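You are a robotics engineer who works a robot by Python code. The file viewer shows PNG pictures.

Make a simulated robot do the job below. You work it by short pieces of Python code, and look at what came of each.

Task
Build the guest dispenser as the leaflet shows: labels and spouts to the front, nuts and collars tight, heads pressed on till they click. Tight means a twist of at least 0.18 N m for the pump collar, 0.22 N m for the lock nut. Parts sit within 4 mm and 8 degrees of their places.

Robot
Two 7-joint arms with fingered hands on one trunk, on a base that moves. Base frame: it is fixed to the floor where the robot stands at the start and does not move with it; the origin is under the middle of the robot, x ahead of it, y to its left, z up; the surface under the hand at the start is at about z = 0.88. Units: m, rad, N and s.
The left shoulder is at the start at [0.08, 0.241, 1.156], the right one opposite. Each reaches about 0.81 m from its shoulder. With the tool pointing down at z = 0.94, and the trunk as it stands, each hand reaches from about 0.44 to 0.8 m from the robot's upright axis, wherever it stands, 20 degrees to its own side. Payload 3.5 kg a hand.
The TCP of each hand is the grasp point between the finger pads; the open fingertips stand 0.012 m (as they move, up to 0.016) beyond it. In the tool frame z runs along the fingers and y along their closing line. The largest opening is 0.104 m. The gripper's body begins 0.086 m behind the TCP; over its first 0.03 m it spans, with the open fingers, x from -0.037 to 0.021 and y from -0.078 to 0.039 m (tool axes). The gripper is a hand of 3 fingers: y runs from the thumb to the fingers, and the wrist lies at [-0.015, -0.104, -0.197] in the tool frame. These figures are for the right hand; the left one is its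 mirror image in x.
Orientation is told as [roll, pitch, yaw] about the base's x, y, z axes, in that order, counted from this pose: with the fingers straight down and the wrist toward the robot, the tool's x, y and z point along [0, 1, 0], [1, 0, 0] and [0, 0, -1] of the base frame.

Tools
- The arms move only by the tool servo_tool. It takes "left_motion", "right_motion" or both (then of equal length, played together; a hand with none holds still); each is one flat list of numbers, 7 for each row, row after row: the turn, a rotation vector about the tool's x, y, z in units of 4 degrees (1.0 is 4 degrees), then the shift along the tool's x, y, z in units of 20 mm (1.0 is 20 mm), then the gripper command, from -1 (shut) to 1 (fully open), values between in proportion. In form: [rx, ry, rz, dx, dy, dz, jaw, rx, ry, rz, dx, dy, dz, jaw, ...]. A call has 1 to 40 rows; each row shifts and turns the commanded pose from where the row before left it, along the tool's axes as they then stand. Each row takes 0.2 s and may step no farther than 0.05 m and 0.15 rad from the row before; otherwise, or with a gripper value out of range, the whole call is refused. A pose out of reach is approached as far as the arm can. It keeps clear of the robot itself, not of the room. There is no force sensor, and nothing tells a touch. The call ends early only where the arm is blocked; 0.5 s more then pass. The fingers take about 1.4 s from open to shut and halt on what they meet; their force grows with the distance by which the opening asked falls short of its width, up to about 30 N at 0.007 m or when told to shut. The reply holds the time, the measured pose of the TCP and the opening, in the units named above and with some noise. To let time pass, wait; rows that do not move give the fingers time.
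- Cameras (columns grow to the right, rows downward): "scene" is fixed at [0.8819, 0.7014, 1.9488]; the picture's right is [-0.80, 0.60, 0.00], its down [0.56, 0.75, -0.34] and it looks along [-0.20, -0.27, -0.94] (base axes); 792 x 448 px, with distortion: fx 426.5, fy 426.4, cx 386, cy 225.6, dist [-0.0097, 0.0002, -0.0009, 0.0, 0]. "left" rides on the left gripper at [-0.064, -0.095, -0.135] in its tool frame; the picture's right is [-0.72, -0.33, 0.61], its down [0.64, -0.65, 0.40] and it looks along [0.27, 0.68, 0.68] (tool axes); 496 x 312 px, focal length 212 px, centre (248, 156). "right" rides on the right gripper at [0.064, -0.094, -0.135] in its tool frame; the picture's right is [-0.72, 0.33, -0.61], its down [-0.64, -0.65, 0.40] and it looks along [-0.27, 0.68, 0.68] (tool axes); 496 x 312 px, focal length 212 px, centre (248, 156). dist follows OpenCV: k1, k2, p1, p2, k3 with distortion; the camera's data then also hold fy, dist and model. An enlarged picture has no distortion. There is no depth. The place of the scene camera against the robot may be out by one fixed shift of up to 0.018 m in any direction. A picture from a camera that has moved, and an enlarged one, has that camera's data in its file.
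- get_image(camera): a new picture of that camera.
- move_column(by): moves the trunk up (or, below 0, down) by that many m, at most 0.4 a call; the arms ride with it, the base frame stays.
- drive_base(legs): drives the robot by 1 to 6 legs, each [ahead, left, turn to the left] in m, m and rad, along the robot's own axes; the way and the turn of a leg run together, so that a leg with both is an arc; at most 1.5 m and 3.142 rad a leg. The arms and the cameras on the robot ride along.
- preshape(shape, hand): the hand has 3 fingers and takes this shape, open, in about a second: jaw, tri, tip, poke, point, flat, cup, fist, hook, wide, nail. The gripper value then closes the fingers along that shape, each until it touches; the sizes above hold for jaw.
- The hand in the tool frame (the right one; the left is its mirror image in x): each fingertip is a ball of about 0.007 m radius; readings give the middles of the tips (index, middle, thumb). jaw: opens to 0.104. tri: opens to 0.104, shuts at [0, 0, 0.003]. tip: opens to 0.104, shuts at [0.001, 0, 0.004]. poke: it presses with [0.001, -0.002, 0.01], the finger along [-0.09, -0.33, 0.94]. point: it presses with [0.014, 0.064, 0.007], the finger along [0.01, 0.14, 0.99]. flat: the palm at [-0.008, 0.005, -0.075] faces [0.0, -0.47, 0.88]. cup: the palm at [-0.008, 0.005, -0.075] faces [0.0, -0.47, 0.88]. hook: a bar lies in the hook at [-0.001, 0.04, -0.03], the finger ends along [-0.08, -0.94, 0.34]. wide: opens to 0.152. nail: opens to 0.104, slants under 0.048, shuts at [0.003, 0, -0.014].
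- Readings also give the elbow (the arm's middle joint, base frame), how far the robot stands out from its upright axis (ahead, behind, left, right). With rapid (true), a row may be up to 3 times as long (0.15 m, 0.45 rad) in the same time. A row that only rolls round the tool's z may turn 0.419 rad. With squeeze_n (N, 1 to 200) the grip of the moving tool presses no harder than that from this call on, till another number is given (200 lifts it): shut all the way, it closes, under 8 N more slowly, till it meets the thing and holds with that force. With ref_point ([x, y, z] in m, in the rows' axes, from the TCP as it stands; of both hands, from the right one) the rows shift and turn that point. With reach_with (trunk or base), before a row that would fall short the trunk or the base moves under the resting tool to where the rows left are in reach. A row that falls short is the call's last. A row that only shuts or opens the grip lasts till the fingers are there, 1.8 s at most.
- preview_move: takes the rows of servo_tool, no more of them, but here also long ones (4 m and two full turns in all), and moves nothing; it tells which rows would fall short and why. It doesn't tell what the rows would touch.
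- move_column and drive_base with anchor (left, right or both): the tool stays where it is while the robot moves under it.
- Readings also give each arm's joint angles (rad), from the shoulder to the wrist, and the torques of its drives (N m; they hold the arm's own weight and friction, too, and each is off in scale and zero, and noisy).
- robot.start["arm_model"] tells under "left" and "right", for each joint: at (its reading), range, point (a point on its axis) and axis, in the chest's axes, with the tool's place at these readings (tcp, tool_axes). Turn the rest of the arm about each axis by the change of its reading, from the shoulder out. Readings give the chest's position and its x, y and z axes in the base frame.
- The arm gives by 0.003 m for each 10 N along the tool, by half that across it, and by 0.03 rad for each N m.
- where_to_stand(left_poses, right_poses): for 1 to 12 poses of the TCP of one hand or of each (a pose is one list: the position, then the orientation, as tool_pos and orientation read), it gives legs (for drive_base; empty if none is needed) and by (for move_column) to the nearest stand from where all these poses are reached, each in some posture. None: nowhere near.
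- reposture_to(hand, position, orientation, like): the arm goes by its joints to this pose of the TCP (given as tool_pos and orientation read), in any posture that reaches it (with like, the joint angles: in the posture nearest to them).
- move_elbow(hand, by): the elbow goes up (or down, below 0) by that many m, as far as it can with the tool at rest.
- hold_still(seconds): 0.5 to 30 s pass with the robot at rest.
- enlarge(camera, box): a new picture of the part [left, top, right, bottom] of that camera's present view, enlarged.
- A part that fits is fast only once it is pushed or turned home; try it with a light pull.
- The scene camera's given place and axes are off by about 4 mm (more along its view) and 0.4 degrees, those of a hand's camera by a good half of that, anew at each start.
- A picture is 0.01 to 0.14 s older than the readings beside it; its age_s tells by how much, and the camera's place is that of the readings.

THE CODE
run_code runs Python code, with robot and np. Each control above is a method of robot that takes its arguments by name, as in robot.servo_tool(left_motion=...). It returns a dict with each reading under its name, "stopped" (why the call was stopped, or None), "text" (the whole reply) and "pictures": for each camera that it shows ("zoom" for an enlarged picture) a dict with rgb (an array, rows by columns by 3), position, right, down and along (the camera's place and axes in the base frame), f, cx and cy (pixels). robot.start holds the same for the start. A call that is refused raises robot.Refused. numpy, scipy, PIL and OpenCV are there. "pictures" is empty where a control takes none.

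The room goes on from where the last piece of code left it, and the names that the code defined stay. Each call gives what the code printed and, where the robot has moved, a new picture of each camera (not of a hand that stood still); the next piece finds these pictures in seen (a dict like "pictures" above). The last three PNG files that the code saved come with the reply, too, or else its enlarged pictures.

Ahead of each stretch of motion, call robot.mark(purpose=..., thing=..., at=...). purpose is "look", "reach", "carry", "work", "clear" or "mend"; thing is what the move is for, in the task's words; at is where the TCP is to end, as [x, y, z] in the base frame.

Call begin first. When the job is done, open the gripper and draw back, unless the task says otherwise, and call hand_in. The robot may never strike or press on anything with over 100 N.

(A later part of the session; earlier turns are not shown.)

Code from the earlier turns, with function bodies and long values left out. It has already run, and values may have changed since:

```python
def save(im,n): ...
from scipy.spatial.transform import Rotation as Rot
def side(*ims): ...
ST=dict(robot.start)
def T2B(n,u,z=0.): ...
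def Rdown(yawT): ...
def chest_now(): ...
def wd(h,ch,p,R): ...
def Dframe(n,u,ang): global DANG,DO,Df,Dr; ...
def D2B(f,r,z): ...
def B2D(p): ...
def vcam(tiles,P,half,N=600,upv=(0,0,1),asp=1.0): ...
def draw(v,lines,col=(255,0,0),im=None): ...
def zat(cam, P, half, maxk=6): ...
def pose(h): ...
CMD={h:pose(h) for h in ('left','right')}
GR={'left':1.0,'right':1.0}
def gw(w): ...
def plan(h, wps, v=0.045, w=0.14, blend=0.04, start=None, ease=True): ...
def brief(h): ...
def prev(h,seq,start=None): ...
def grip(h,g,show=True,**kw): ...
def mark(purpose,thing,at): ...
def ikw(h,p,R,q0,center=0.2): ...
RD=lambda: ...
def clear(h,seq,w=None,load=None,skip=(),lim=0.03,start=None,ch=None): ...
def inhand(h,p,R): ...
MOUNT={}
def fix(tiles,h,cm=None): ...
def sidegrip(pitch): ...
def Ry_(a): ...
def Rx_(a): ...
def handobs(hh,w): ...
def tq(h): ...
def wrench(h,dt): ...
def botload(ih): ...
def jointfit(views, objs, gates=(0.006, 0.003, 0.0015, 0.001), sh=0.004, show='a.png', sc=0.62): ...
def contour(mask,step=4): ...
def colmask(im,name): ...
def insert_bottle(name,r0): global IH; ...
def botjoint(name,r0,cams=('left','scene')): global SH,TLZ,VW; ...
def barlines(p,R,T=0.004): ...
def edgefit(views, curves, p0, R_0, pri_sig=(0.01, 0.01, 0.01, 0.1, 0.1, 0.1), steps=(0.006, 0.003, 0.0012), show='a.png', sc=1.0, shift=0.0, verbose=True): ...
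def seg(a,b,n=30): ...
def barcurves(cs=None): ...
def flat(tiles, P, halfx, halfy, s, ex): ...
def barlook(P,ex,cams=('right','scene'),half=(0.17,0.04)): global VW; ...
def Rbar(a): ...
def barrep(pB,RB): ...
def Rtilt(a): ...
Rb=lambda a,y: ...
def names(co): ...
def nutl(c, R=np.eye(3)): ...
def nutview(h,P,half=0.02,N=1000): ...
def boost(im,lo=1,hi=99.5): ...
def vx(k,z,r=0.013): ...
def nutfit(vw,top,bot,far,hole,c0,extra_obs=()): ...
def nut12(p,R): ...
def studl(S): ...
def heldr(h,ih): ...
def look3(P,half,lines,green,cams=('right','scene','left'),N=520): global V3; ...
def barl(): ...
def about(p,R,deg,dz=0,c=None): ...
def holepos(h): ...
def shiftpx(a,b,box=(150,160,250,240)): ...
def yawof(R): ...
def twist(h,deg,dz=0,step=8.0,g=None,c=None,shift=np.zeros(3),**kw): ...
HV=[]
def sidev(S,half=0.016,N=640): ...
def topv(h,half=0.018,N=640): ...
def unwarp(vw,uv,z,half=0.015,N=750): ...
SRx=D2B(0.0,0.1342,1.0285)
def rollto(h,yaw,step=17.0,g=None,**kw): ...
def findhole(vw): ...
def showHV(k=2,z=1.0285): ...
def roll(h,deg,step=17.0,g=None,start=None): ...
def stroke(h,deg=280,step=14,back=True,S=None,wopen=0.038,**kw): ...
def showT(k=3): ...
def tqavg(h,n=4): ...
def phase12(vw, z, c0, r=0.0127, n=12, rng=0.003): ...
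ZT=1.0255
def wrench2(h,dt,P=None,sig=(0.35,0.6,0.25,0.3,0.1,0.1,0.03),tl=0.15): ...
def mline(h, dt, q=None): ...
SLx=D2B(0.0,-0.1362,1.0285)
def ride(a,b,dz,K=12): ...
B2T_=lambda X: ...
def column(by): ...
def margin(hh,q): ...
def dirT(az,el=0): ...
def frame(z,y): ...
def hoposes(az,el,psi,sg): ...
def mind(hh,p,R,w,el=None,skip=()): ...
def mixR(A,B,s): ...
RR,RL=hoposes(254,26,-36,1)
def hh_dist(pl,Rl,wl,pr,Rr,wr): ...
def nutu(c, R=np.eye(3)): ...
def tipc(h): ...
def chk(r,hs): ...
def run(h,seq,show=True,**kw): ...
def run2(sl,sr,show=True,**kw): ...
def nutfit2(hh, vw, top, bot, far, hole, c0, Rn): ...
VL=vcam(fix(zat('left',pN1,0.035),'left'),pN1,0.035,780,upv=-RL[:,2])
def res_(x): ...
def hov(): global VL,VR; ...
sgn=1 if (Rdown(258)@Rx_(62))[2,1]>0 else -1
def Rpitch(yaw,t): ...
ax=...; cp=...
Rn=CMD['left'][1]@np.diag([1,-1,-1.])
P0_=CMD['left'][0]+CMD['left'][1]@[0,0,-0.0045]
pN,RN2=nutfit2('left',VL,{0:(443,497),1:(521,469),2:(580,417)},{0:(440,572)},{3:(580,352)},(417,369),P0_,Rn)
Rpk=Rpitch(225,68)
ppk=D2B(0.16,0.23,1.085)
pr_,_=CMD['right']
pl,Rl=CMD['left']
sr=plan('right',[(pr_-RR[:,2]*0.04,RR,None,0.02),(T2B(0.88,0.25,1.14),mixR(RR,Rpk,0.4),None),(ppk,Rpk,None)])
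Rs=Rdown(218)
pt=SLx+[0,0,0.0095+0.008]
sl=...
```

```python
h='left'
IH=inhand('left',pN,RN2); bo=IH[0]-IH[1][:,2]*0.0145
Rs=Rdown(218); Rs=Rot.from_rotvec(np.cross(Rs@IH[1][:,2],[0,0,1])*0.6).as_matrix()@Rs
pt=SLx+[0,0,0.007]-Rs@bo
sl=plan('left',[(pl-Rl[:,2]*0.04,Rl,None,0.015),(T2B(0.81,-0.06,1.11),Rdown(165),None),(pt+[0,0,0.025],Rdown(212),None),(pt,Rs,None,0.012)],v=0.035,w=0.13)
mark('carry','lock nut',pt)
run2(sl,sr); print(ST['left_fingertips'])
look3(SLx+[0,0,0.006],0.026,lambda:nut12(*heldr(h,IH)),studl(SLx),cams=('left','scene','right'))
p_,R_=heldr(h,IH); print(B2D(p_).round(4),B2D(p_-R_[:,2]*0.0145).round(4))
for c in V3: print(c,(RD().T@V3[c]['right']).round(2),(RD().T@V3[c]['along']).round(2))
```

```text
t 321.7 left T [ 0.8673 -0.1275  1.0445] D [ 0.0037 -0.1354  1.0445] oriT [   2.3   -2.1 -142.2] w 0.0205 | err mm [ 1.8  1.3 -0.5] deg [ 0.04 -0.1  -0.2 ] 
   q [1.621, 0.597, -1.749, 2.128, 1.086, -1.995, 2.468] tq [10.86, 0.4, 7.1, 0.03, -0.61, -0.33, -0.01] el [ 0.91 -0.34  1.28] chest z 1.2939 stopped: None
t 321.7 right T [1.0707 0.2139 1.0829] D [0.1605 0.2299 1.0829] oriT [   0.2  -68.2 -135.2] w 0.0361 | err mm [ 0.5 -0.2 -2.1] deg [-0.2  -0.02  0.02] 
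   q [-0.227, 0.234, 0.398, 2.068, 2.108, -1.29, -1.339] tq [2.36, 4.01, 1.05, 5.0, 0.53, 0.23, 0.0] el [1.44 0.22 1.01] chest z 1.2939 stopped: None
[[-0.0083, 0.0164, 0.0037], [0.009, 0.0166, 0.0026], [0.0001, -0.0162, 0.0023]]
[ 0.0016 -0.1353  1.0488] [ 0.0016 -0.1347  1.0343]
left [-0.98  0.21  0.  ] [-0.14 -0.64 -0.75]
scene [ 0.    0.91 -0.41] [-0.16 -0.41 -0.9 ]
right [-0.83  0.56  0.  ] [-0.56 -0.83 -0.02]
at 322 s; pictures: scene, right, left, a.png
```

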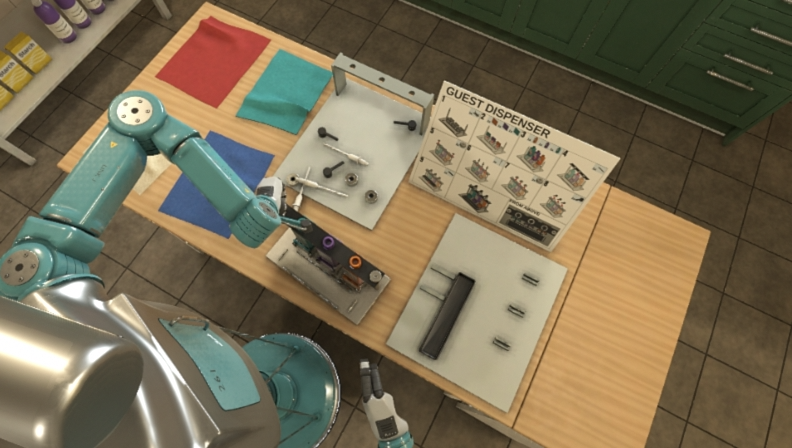

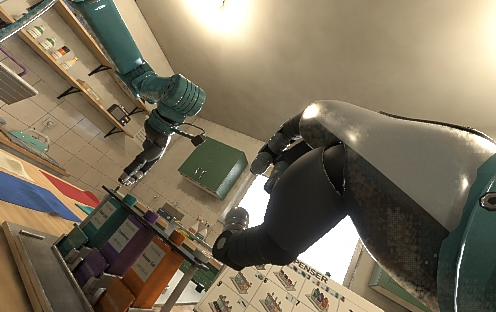

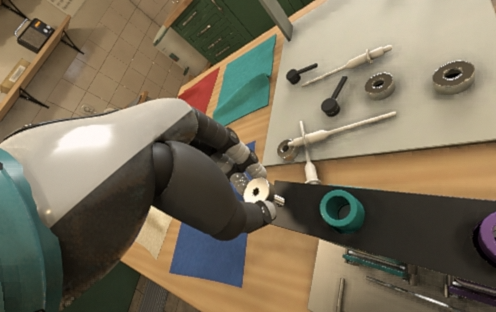

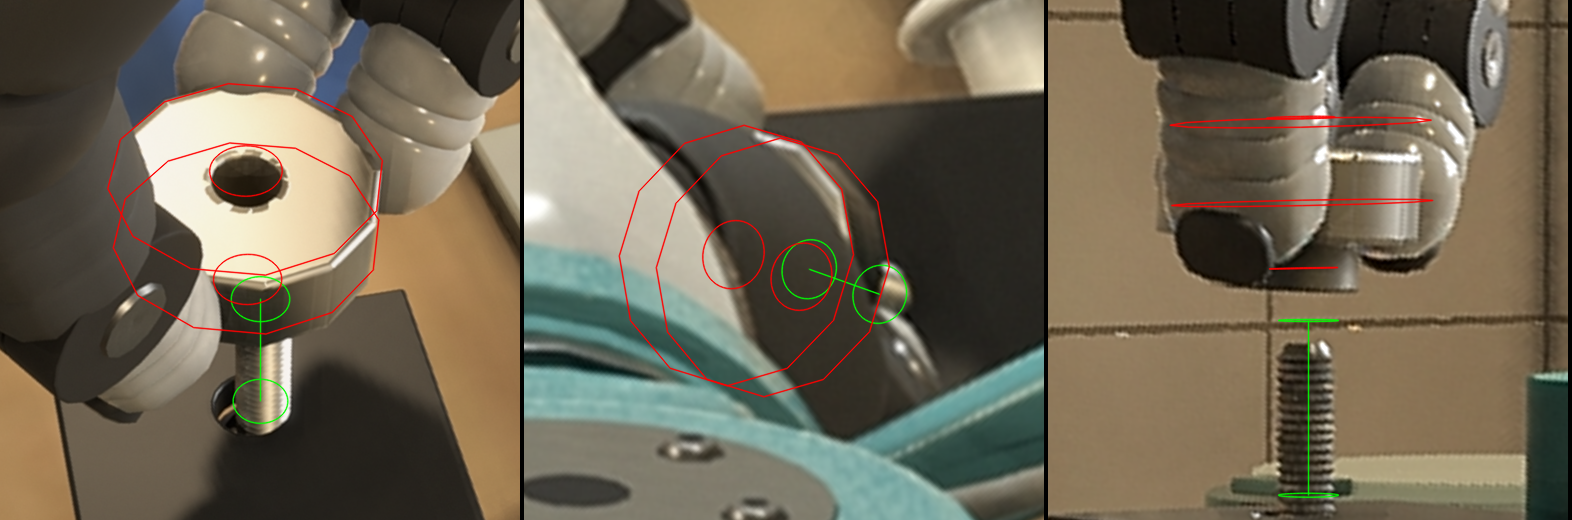

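```python
pa,Ra=CMD[h]; p1=pa-Df*0.002
mark('carry','lock nut',p1-[0,0,0.0042])
run(h,[(p1-[0,0,0.001],Ra,GR[h]),(p1-[0,0,0.003],Ra,GR[h]),(p1-[0,0,0.0042],Ra,GR[h])])
look3(SLx+[0,0,0.002],0.022,lambda:nut12(*heldr(h,IH)),studl(SLx),cams=('left','scene','right'))
p_,R_=heldr(h,IH); print(B2D(p_).round(4),B2D(p_-R_[:,2]*0.0145).round(4))
```

```text
t 322.8 left T [ 0.8634 -0.127   1.0407] D [-3.0000e-04 -1.3530e-01  1.0407e+00] oriT [   2.3   -2.1 -142.3] w 0.0205 | err mm [-0.1  1.6 -0.1] deg [ 0.06 -0.05 -0.26] 
   q [1.714, 0.581, -1.84, 2.124, 1.138, -1.925, 2.499] tq [11.35, 0.72, 7.11, -0.38, -0.41, -0.39, 0.0] el [ 0.9  -0.33  1.3 ] chest z 1.2893 stopped: None
[-0.0016 -0.135   1.0454] [-0.0016 -0.1344  1.0309]
at 323 s; pictures: scene, left, a.png
```

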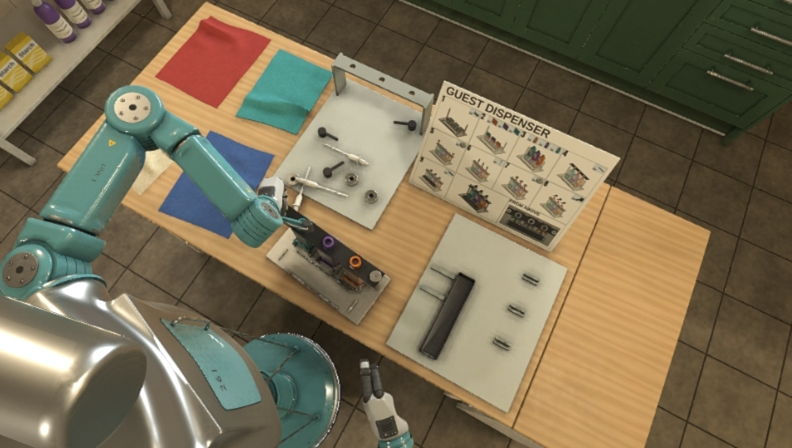

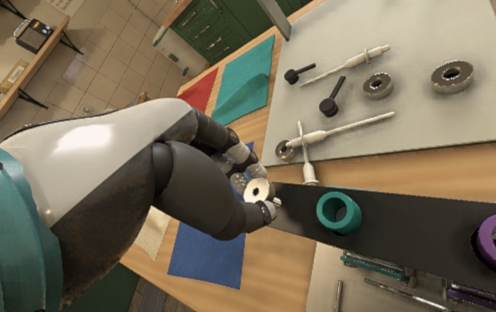

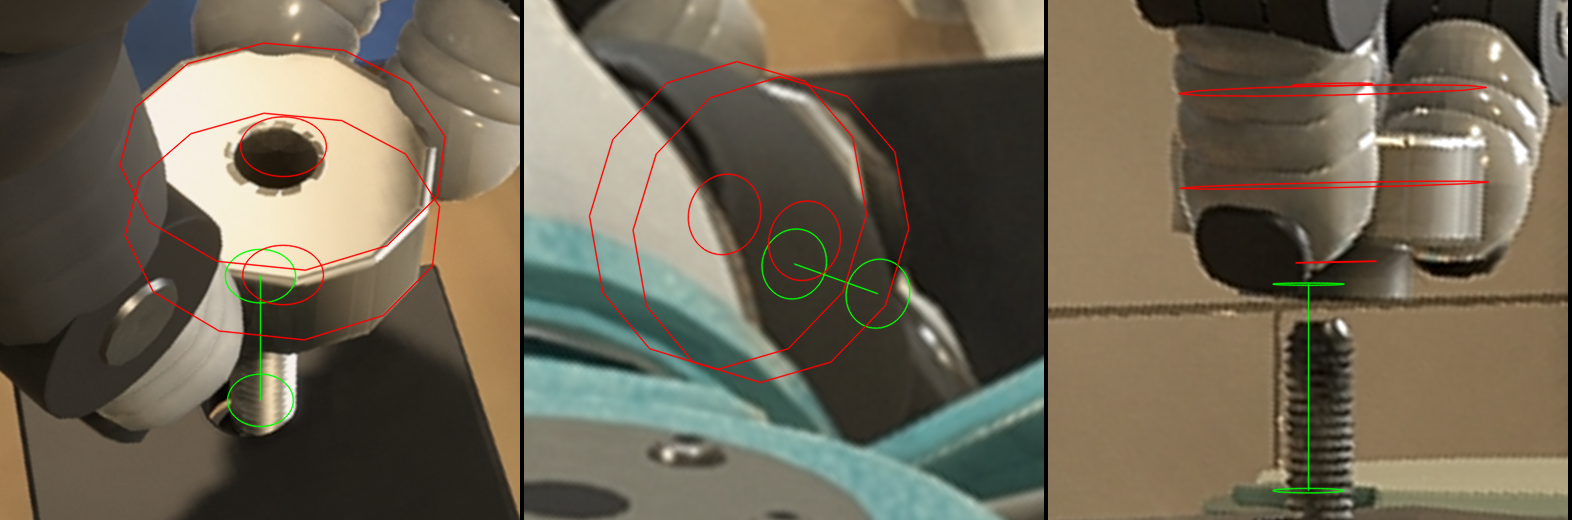

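```python
pa,Ra=CMD[h]; p1=pa+Df*0.0005; t0=tq(h)
mark('carry','lock nut',p1-[0,0,0.005])
run(h,[(p1-[0,0,0.0012],Ra,GR[h]),(p1-[0,0,0.003],Ra,GR[h]),(p1-[0,0,0.005],Ra,GR[h])]); print(wrench(h,tq(h)-t0))
look3(SLx+[0,0,0.000],0.022,lambda:nut12(*heldr(h,IH)),studl(SLx),cams=('left','scene','right'))
```

```text
t 323.9 left T [ 0.8637 -0.1278  1.0353] D [ 1.0000e-04 -1.3610e-01  1.0353e+00] oriT [   2.3   -2.1 -142.3] w 0.0205 | err mm [-0.3  0.9 -0.5] deg [ 0.04 -0.1  -0.25] 
   q [1.782, 0.559, -1.937, 2.121, 1.171, -1.848, 2.536] tq [11.17, 0.44, 6.88, -0.4, -0.55, -0.39, 0.01] el [ 0.9  -0.32  1.32] chest z 1.2893 stopped: None
(array([0.5, 0.1, 0.9]), array([ 0.08, -0.08,  0.03]))
at 324 s; pictures: scene, left, a.png
```

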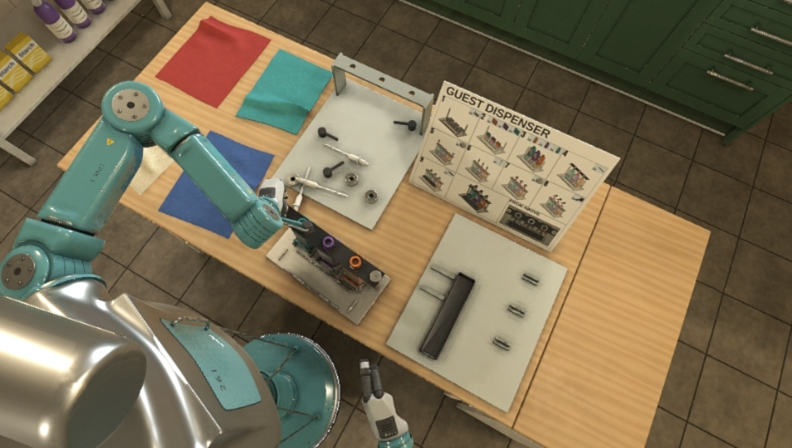

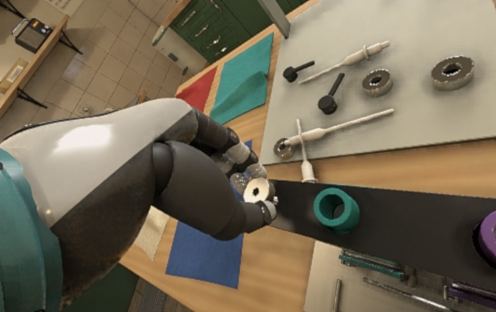

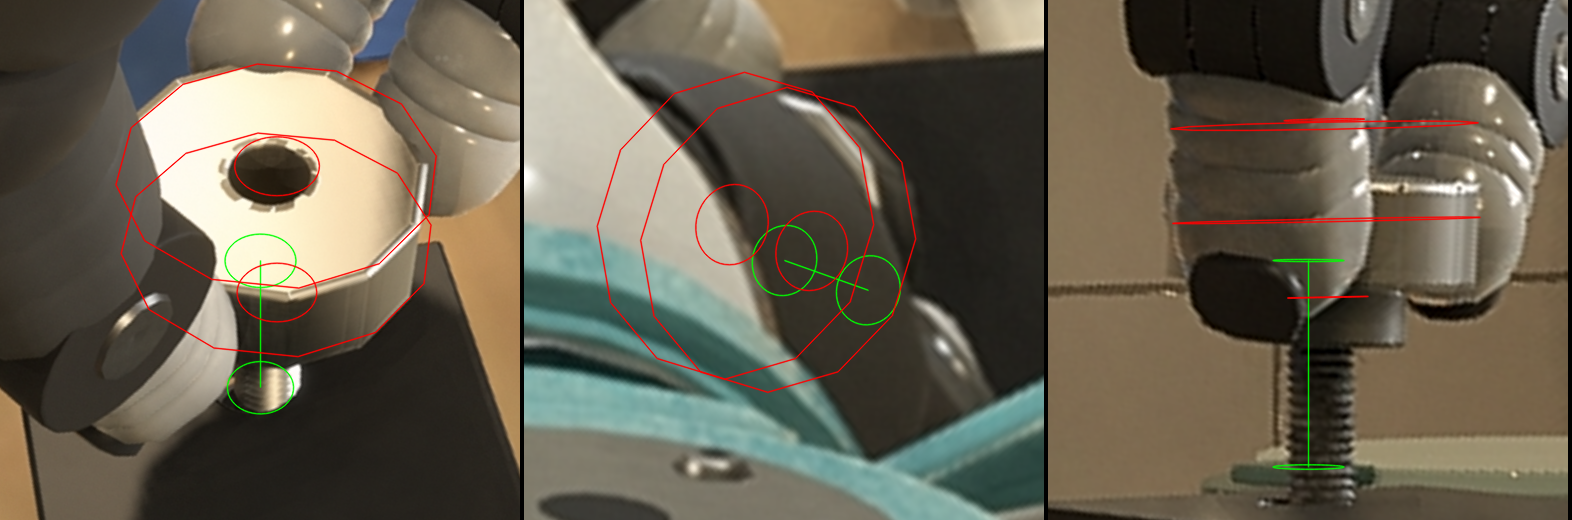

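```python
pa,Ra=CMD[h]; t0=tq(h)
mark('carry','lock nut',pa-[0,0,0.011])
run(h,plan(h,[(pa-[0,0,0.011],Ra,None,0.003)])); print(wrench(h,tq(h)-t0))
def sidev(S,half=0.016,N=640):
    o='right' if h=='left' else 'left'; P=S+[0,0,-0.010]; return vcam(fix(zat(o,P,half),o),P,half,N)
HV.append((sidev(SLx),topv(h))); save(side(*[boost(x['rgb']) for x in HV[-1]]),'a.png')
```

```text
t 325.0 left T [ 0.8638 -0.1275  1.0254] D [ 2.0000e-04 -1.3580e-01  1.0254e+00] oriT [   2.3   -2.1 -142.2] w 0.0205 | err mm [-0.2  1.1  0.6] deg [ 0.04 -0.1  -0.2 ] 
   q [1.817, 0.536, -2.011, 2.115, 1.182, -1.789, 2.566] tq [11.05, -0.29, 6.01, -0.79, -0.54, -0.52, 0.03] el [ 0.9  -0.32  1.32] chest z 1.2888 stopped: None
(array([0.6, 0.6, 1.6]), array([ 0.16,  0.01, -0.08]))
at 325 s; pictures: scene, left, a.png
```

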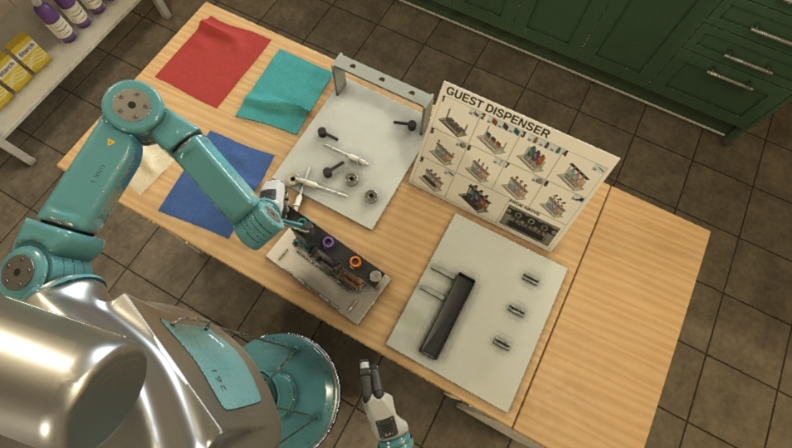

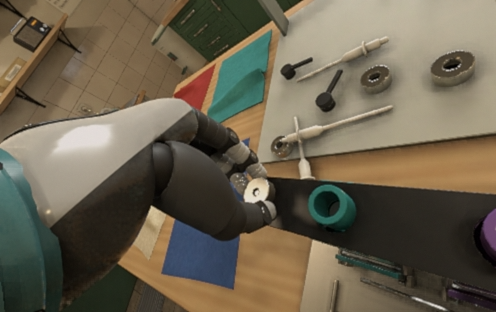

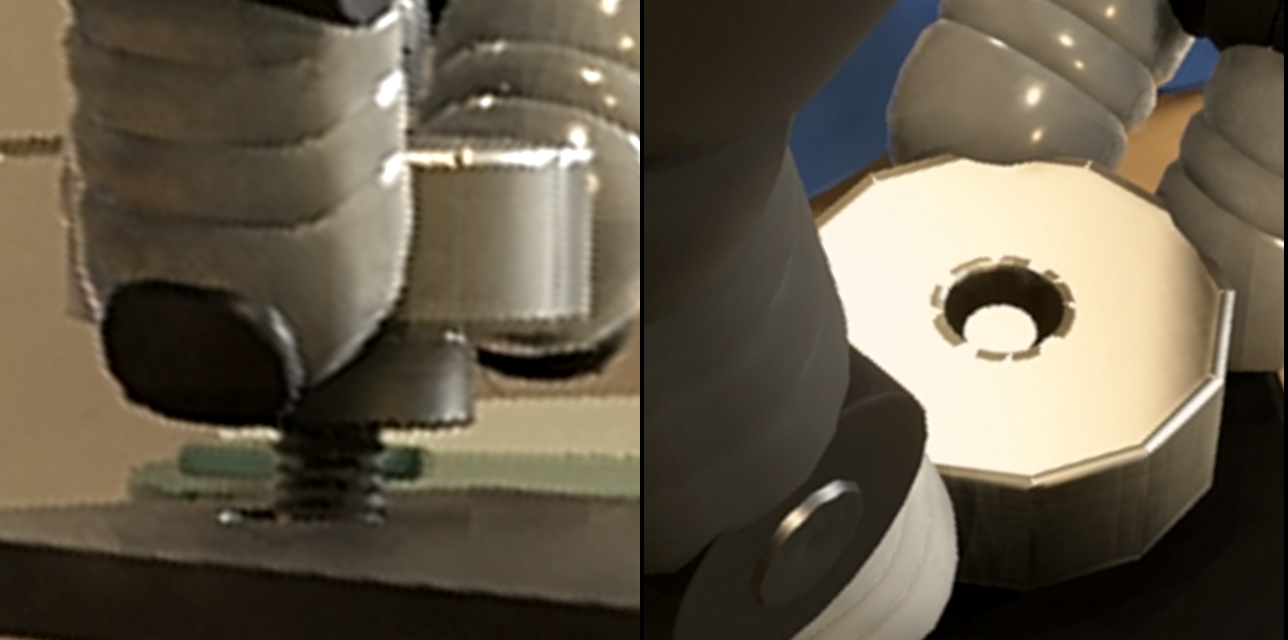

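```python
pa,Ra=CMD[h]; t0=tq(h)
mark('work','lock nut',pa-[0,0,0.0025])
run(h,[(pa-[0,0,0.0025],Ra,GR[h])]); print(wrench(h,tq(h)-t0))
HV.append((sidev(SLx),topv(h)))
pa,Ra=CMD[h]; cN=pa+Ra@np.array([-0.0006,0.0006,0.0]); pn=np.array([cN[0],cN[1],pa[2]+0.0005])
run(h,[(pn,Rdown(214),GR[h]),(pn,Rdown(208),-1)],squeeze_n=18,show=False)
run(h,roll(h,-75,step=12)); print(ST['left_fingertips'])
HV.append((sidev(SLx),topv(h))); showT(3)
```

```text
t 325.7 left T [ 0.8645 -0.1269  1.0224] D [ 9.0000e-04 -1.3510e-01  1.0224e+00] oriT [   2.2   -2.1 -142.2] w 0.0211 | err mm [0.5 1.7 0.1] deg [ 0.04  0.03 -0.14] 
   q [1.81, 0.531, -2.012, 2.11, 1.175, -1.789, 2.569] tq [10.05, 0.35, 5.36, -0.33, -0.29, -0.06, 0.05] el [ 0.9  -0.32  1.32] chest z 1.2902 stopped: None
(array([-0.5,  0. ,  3. ]), array([-0.17, -0.06,  0.02]))
t 328.5 left T [ 0.8637 -0.129   1.0237] D [ 3.0000e-04 -1.3730e-01  1.0237e+00] oriT [-1.000e-01 -2.000e-01  1.332e+02] w 0.0193 | err mm [ 0.5 -0.4  0.9] deg [0.14 0.19 0.18] 
   q [1.943, 1.082, -2.189, 2.283, 0.864, -0.777, 1.026] tq [8.03, -3.92, 6.31, 0.7, 0.14, 0.71, 0.12] el [ 0.97 -0.47  1.32] chest z 1.2906 stopped: None
[[-0.0096, 0.0148, 0.0031], [0.0095, 0.0151, 0.0018], [-0.0006, -0.0161, 0.0025]]
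at 328 s; pictures: scene, left, a.png
```

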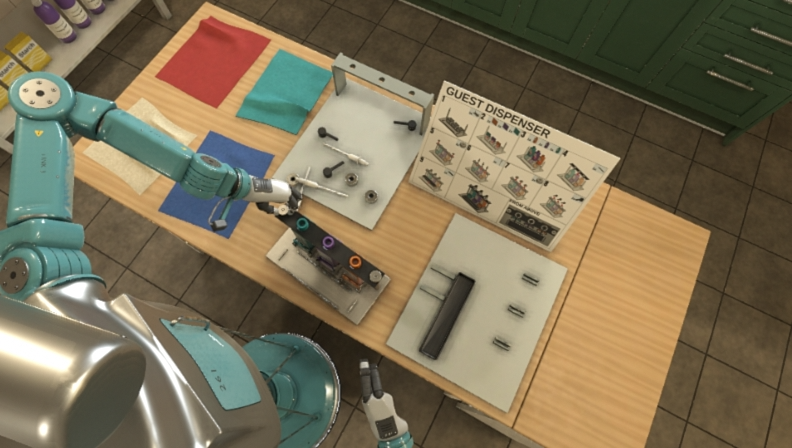

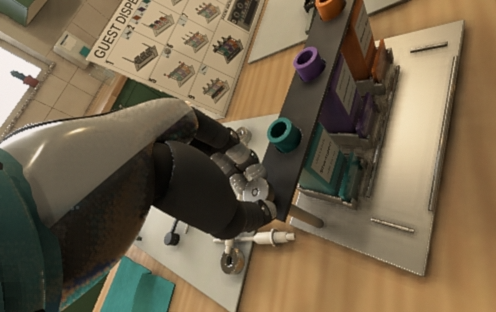

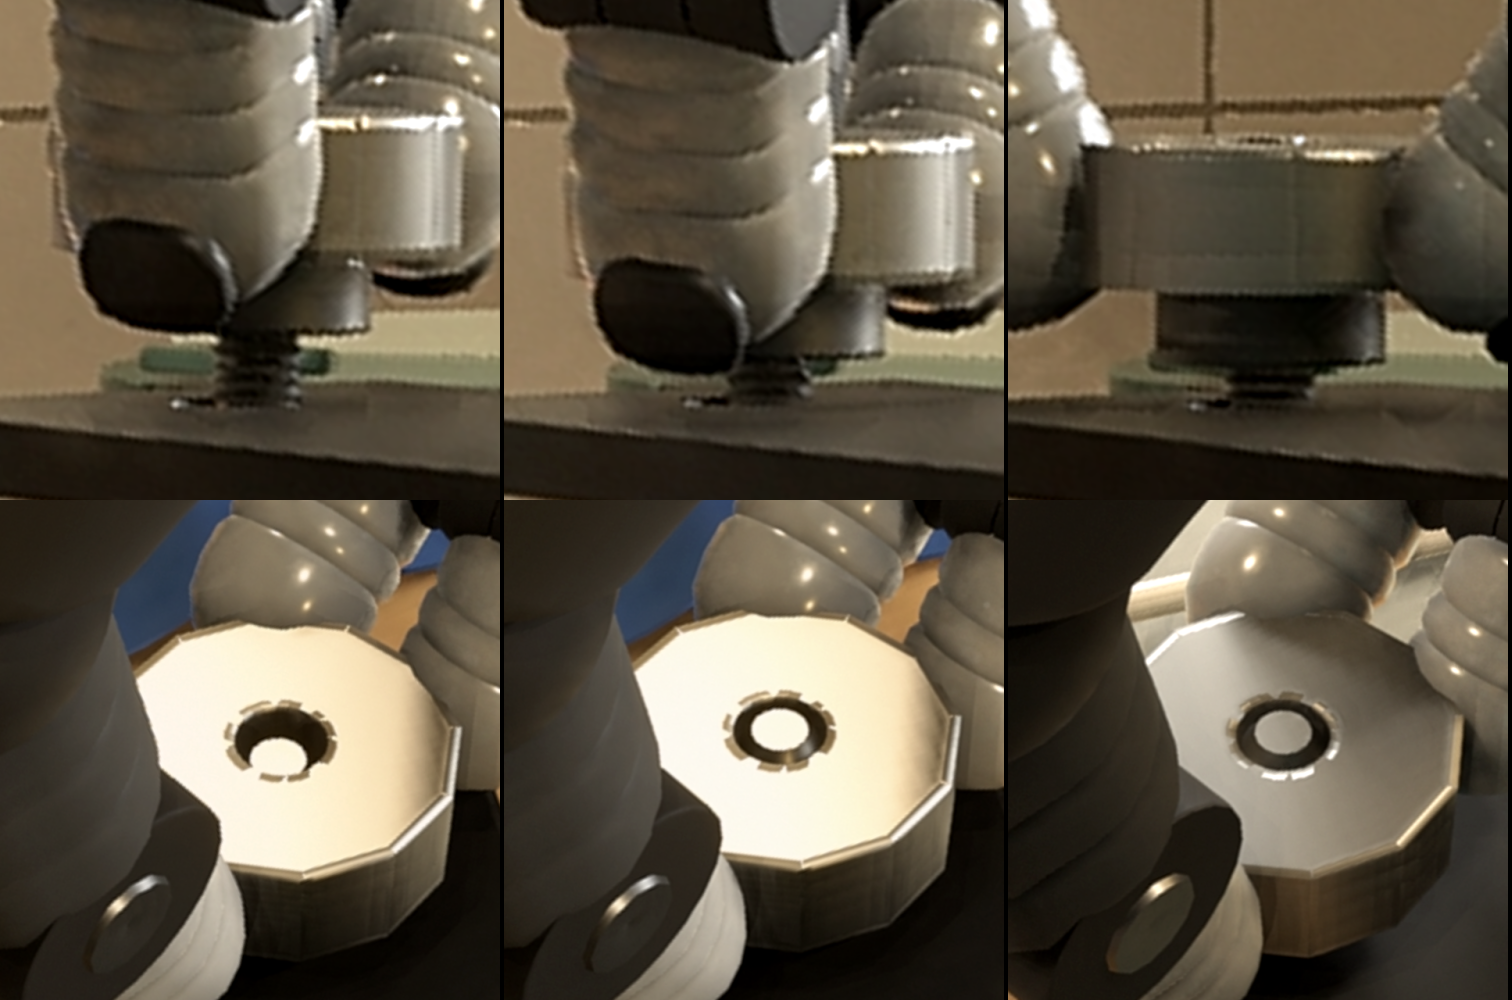

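```python
mark('work','lock nut',CMD[h][0])
s=roll(h,-183,step=14); clear(h,s,w=0.02,skip=('postL','bar')); prev(h,s)
run(h,s); print(ST['left_fingertips']); HV.append((sidev(SLx),topv(h)))
run(h,[(*CMD[h],gw(0.037))]+[(p,R,gw(0.037)) for p,R,_ in roll(h,275,step=20)]); HV.append((sidev(SLx),topv(h)))
grip(h,-1,show=False,squeeze_n=18); run(h,roll(h,-275,step=14)); print(ST['left_fingertips']); HV.append((sidev(SLx),topv(h)))
showT(3)
```

```text
clear: {'botteal': (6, 6, 'z-0.01')} wrist dist 0.30..0.48 rows 15
15 rows: every row is in reach
left fingertips at the last pose, as now bent (base frame): [[0.848, 0.227, 1.019], [0.856, 0.243, 1.02], [0.824, 0.248, 1.019]]
t 331.9 left T [ 0.8625 -0.1278  1.0234] D [-0.0011 -0.1362  1.0234] oriT [  0.5   0.1 -50. ] w 0.0193 | err mm [-0.7  0.8  0.6] deg [ 0.46 -0.09  0.  ] 
   q [1.73, 0.44, -1.936, 1.464, 1.972, -1.834, -2.7] tq [11.63, -0.13, 5.53, -0.54, 0.76, -0.72, 0.03] el [ 0.9  -0.29  1.3 ] chest z 1.2899 stopped: None
[[-0.0078, 0.0145, 0.0039], [0.0092, 0.0144, 0.0026], [-0.0005, -0.0158, 0.0018]]
t 336.6 left T [ 0.8635 -0.1286  1.0215] D [ 1.0000e-04 -1.3690e-01  1.0215e+00] oriT [-2.00e-01  1.00e-01 -1.35e+02] w 0.0375 | err mm [ 0.4 -0.  -1.3] deg [ 0.19  0.17 -0.02] 
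   q [1.73, 0.565, -1.932, 2.079, 1.175, -1.827, 2.641] tq [11.55, -0.77, 6.82, -0.21, -0.41, -0.34, -0.02] el [ 0.9  -0.33  1.31] chest z 1.2931 stopped: None
t 342.6 left T [ 0.8625 -0.1275  1.0209] D [-0.0011 -0.1359  1.0209] oriT [  0.7   0.2 -49.8] w 0.0171 | err mm [-0.7  1.1 -1.9] deg [ 0.69 -0.14  0.17] 
   q [1.7, 0.44, -1.913, 1.447, 1.953, -1.845, -2.702] tq [13.98, -2.12, 7.79, -0.1, 1.27, -0.34, -0.15] el [ 0.9  -0.29  1.3 ] chest z 1.2953 stopped: None
[[-0.008, 0.015, 0.003], [0.0088, 0.0153, 0.0029], [0.0001, -0.0158, 0.0036]]
at 343 s; pictures: scene, left, a.png
```

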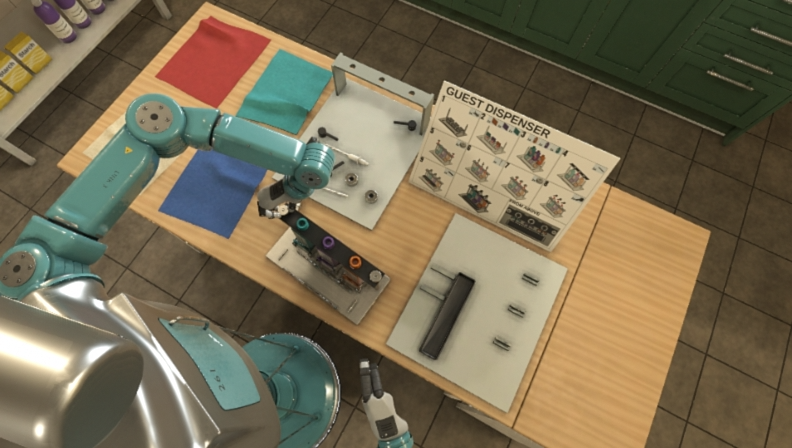

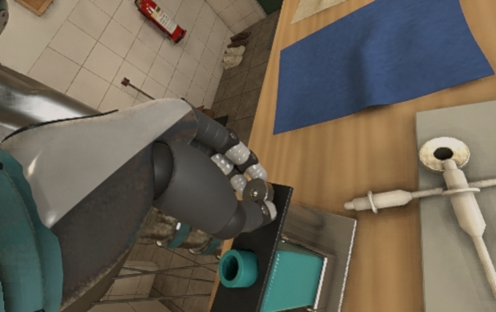

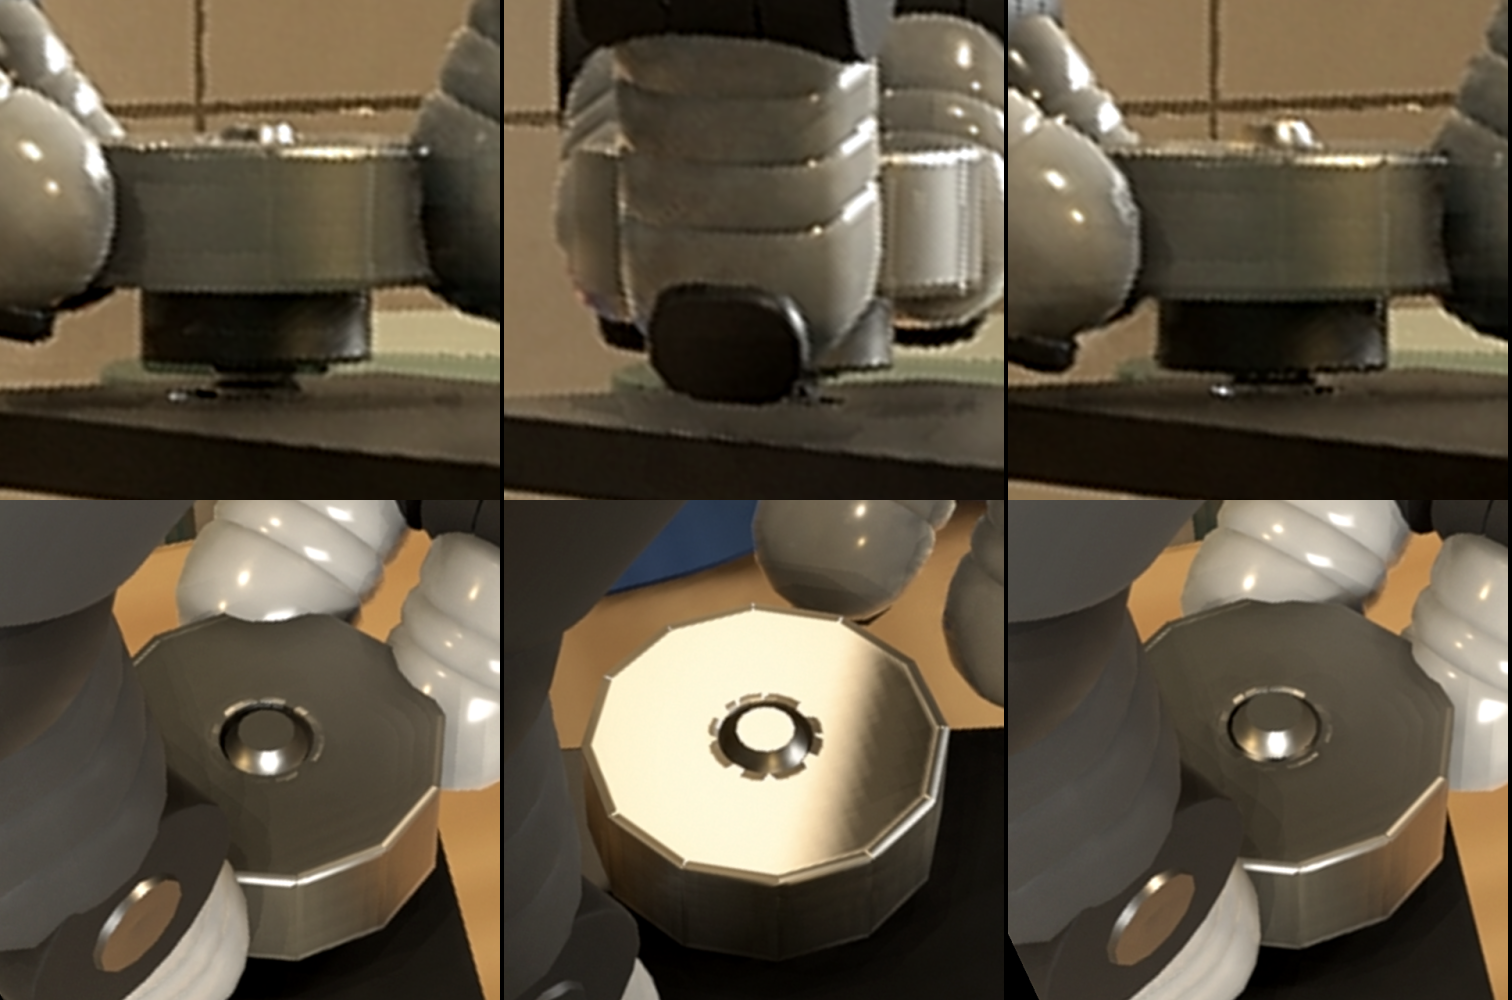

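```python
mark('work','lock nut',CMD[h][0])
def back(h,deg,w=0.037): run(h,[(*CMD[h],gw(w))]+[(p,R,gw(w)) for p,R,_ in roll(h,deg,step=20)],show=False)
back(h,275); grip(h,-1,show=False); run(h,roll(h,-275,step=14)); HV.append((sidev(SLx),topv(h)))
back(h,275); HV.append((sidev(SLx),topv(h))); grip(h,-1,show=False); run(h,roll(h,-180,step=14)); print(ST['left_fingertips']); HV.append((sidev(SLx),topv(h)))
showT(3)
```

```text
t 353.6 left T [ 0.8617 -0.1265  1.0219] D [-0.002  -0.1351  1.0219] oriT [  0.3   0.1 -50.1] w 0.0176 | err mm [-1.5  2.  -0.9] deg [ 0.36 -0.04 -0.05] 
   q [1.723, 0.436, -1.937, 1.457, 1.967, -1.834, -2.702] tq [12.85, -0.35, 6.54, -0.65, 0.45, -0.47, 0.06] el [ 0.9  -0.29  1.3 ] chest z 1.2935 stopped: None
t 363.3 left T [ 0.862  -0.1282  1.0221] D [-0.0015 -0.1367  1.0221] oriT [ 0.2 -0.4 44.7] w 0.0165 | err mm [-1.2  0.3 -0.7] deg [ 0.44  0.02 -0.29] 
   q [1.679, 0.874, -1.864, 1.627, 2.262, -1.183, -1.506] tq [11.51, -1.07, 8.12, 0.63, 1.55, 0.12, 0.09] el [ 0.93 -0.41  1.29] chest z 1.2915 stopped: None
[[-0.009, 0.0152, 0.0038], [0.0097, 0.015, 0.0032], [-0.0014, -0.0158, 0.0034]]
at 363 s; pictures: scene, left, a.png
```

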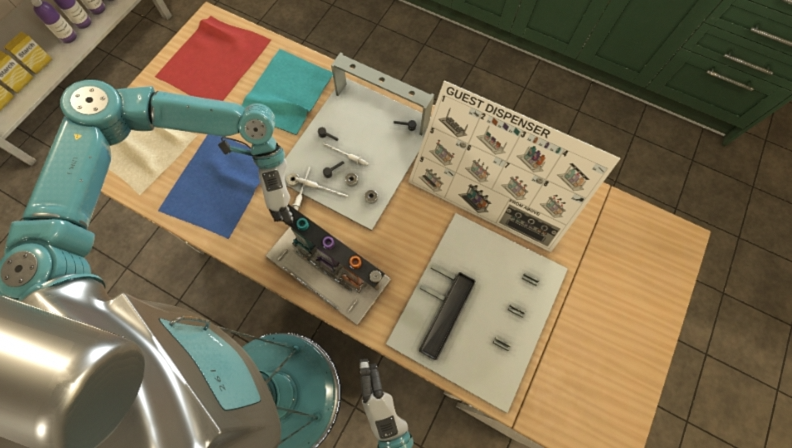

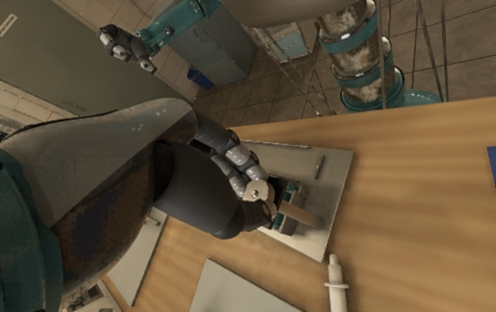

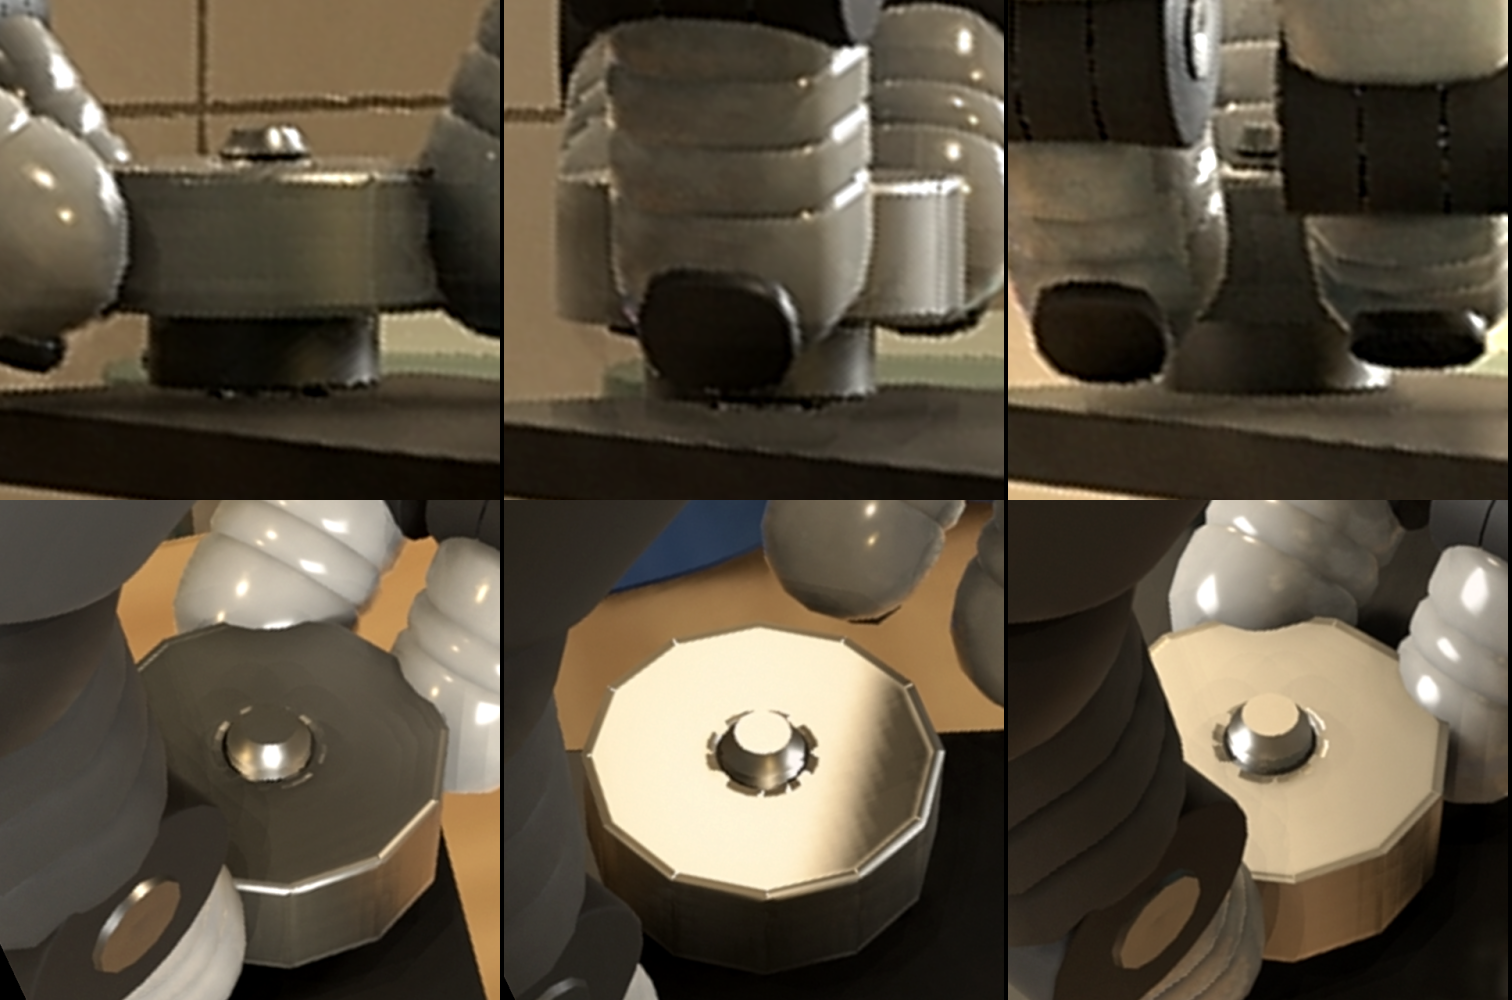

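```python
mark('work','lock nut',CMD[h][0])
run(h,roll(h,-45,step=14),show=False); HV.append((sidev(SLx),topv(h)))
back(h,165); brief(h); B0=tqavg(h,2).mean(0); q0_=np.array(ST[h+'_joint angles']); m0=mline(h,B0)[0]; print('free raw',m0,mline(h,B0)[1])
HV.append((sidev(SLx),topv(h))); b=phase12(HV[-1][1],ZT,SLx); print(b[:2],'nut in tool',(CMD[h][1].T@(b[2]-CMD[h][0])).round(4))
run(h,[(*CMD[h],-1)]*2,squeeze_n=22,show=False)
def rd(tag):
    print(tag,'yaw',round(yawof(CMD[h][1])),'twist %.2f'%(mline(h,tq(h))[0]-m0),'F',wrench(h,tq(h)-B0)[0],'w',ST[h+'_grip_width'],ST[h+'_fingertips'],(CMD[h][1].T@(pose(h)[0]-CMD[h][0])*1000).round(1))
    return mline(h,tq(h))[0]-m0
rd('grip')
for i in range(5):
    run(h,roll(h,-14,step=14),show=False); m=rd(i); HV.append((sidev(SLx),topv(h)))
    if m>0.2: break
showT(3)
```

```text
t 368.6 left T [ 0.8628 -0.1268  1.023 ] D [-9.000e-04 -1.352e-01  1.023e+00] oriT [ -0.3  -0.3 164.8] w 0.0369 | err mm [-0.4  1.7  0.2] deg [ 0.29  0.34 -0.18] 
   q [1.62, 0.983, -1.831, 2.356, 0.7, -1.354, 1.607] tq [9.2, -0.38, 6.45, 0.04, -0.68, 0.04, -0.02] el [ 0.94 -0.45  1.28] chest z 1.2905 stopped: None
free raw 0.07080901595637833 [-0.08  0.18 -1.1 ]
(np.float64(31.81415816867861), np.float64(0.0)) nut in tool [-0.0003  0.0001 -0.0027]
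grip yaw 165 twist -0.01 F [ 1.2  1.3 -0.9] w 0.0182 [[-0.0083, 0.0142, 0.0046], [0.0088, 0.0151, 0.0039], [-0.0008, -0.0164, 0.0032]] [-2.  -0.7  1.5]
0 yaw 151 twist 0.02 F [ 1.2  3.1 -2.6] w 0.016 [[-0.0088, 0.0135, 0.0043], [0.0088, 0.0151, 0.0039], [-0.0029, -0.0165, 0.0035]] [0.3 0.1 0.8]
1 yaw 137 twist -0.07 F [-0.5  1.4 -2.6] w 0.0163 [[-0.0088, 0.0135, 0.0043], [0.0088, 0.0151, 0.0039], [-0.002, -0.0161, 0.0019]] [ 0.2 -0.4  0.8]
2 yaw 123 twist -0.02 F [ 1.   1.5 -2.3] w 0.0162 [[-0.0088, 0.0135, 0.0043], [0.0088, 0.0151, 0.0039], [0.0003, -0.016, 0.0033]] [-1.1 -0.8  1.1]
3 yaw 109 twist 0.03 F [ 0.6  3.  -3.8] w 0.0162 [[-0.0088, 0.0135, 0.0043], [0.0088, 0.0151, 0.0039], [0.0003, -0.016, 0.0033]] [-1.2 -0.7  1.1]
4 yaw 95 twist 0.06 F [ 1.6  2.5 -3.5] w 0.0162 [[-0.0088, 0.0135, 0.0043], [0.0094, 0.0157, 0.003], [0.0003, -0.016, 0.0033]] [-1.   0.8  0.3]
at 375 s; pictures: scene, left, a.png
```

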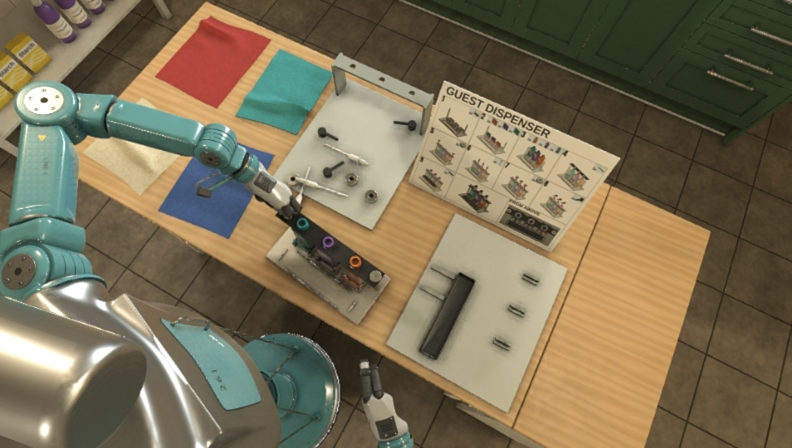

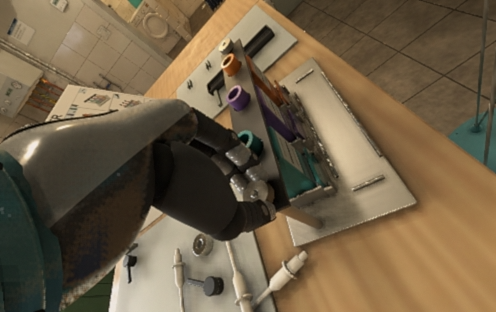

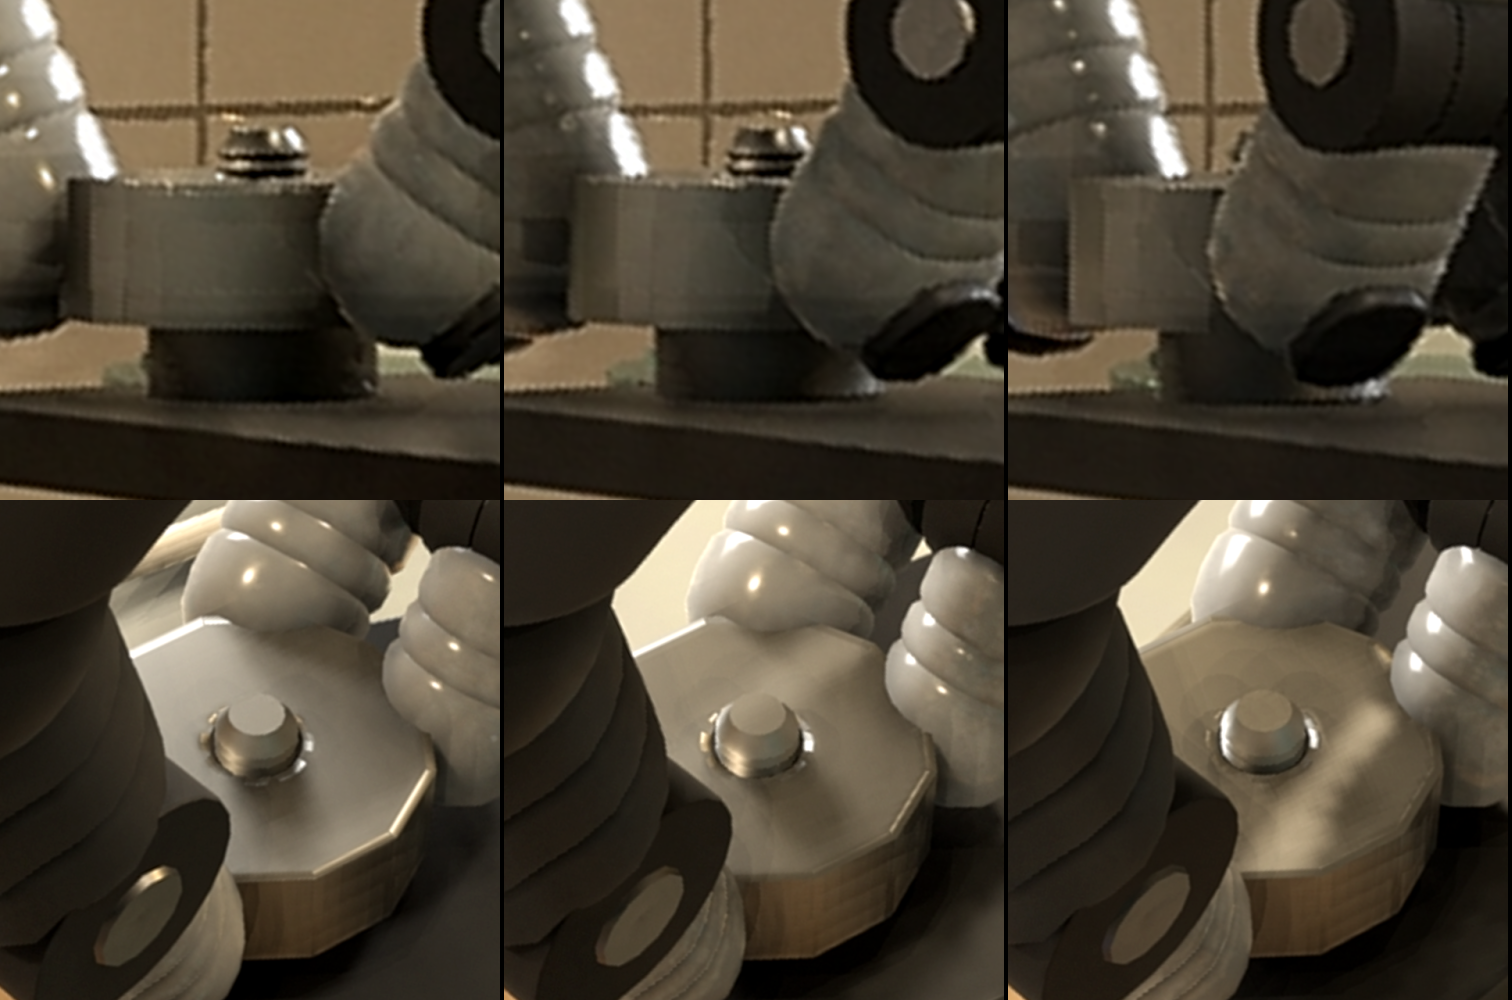

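```python
mark('work','lock nut',CMD[h][0])
for i in range(7):
    run(h,roll(h,-7,step=14)[-1:],show=False); m=rd(i); HV.append((sidev(SLx),topv(h)))
    e_=CMD[h][1].T@(pose(h)[0]-CMD[h][0])
    if m>0.34 or np.linalg.norm(e_[:2])>0.004 or abs(e_[2])>0.004: break
showT(3)
```

```text
0 yaw 88 twist 0.11 F [ 1.8  0.8 -5.1] w 0.0161 [[-0.0088, 0.0135, 0.0043], [0.0094, 0.0151, 0.004], [0.0003, -0.016, 0.0033]] [-1.   0.9  0.1]
1 yaw 81 twist 0.11 F [ 2.1  2.4 -5.7] w 0.0161 [[-0.0088, 0.0135, 0.0043], [0.0095, 0.0157, 0.0039], [0.0003, -0.016, 0.0033]] [-0.7  0.8  0.1]
2 yaw 74 twist 0.12 F [ 0.7  1.  -7.5] w 0.0161 [[-0.0088, 0.0135, 0.0043], [0.0086, 0.0145, 0.0042], [0.0003, -0.016, 0.0033]] [-0.7  0.8  0. ]
3 yaw 67 twist 0.00 F [ 0.5 -0.5 -6.5] w 0.0162 [[-0.0088, 0.0135, 0.0043], [0.0102, 0.0151, 0.0045], [-0.0014, -0.0165, 0.0029]] [-0.2  1.1  0.2]
4 yaw 60 twist 0.08 F [-1.4  0.7 -9.2] w 0.0162 [[-0.0088, 0.0135, 0.0043], [0.0097, 0.0144, 0.003], [-0.002, -0.016, 0.0031]] [-0.1  1.1  0. ]
5 yaw 53 twist 0.24 F [-0.  -0.2 -9.7] w 0.0161 [[-0.0088, 0.0135, 0.0043], [0.0097, 0.0144, 0.003], [-0.0015, -0.0166, 0.0034]] [-0.1  1.  -0.1]
6 yaw 46 twist 0.24 F [ 0.  -0.2 -9.7] w 0.0161 [[-0.0088, 0.0135, 0.0043], [0.0097, 0.0144, 0.003], [-0.0015, -0.0166, 0.0034]] [-0.2  0.8 -0.2]
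at 379 s; pictures: scene, left, a.png
```

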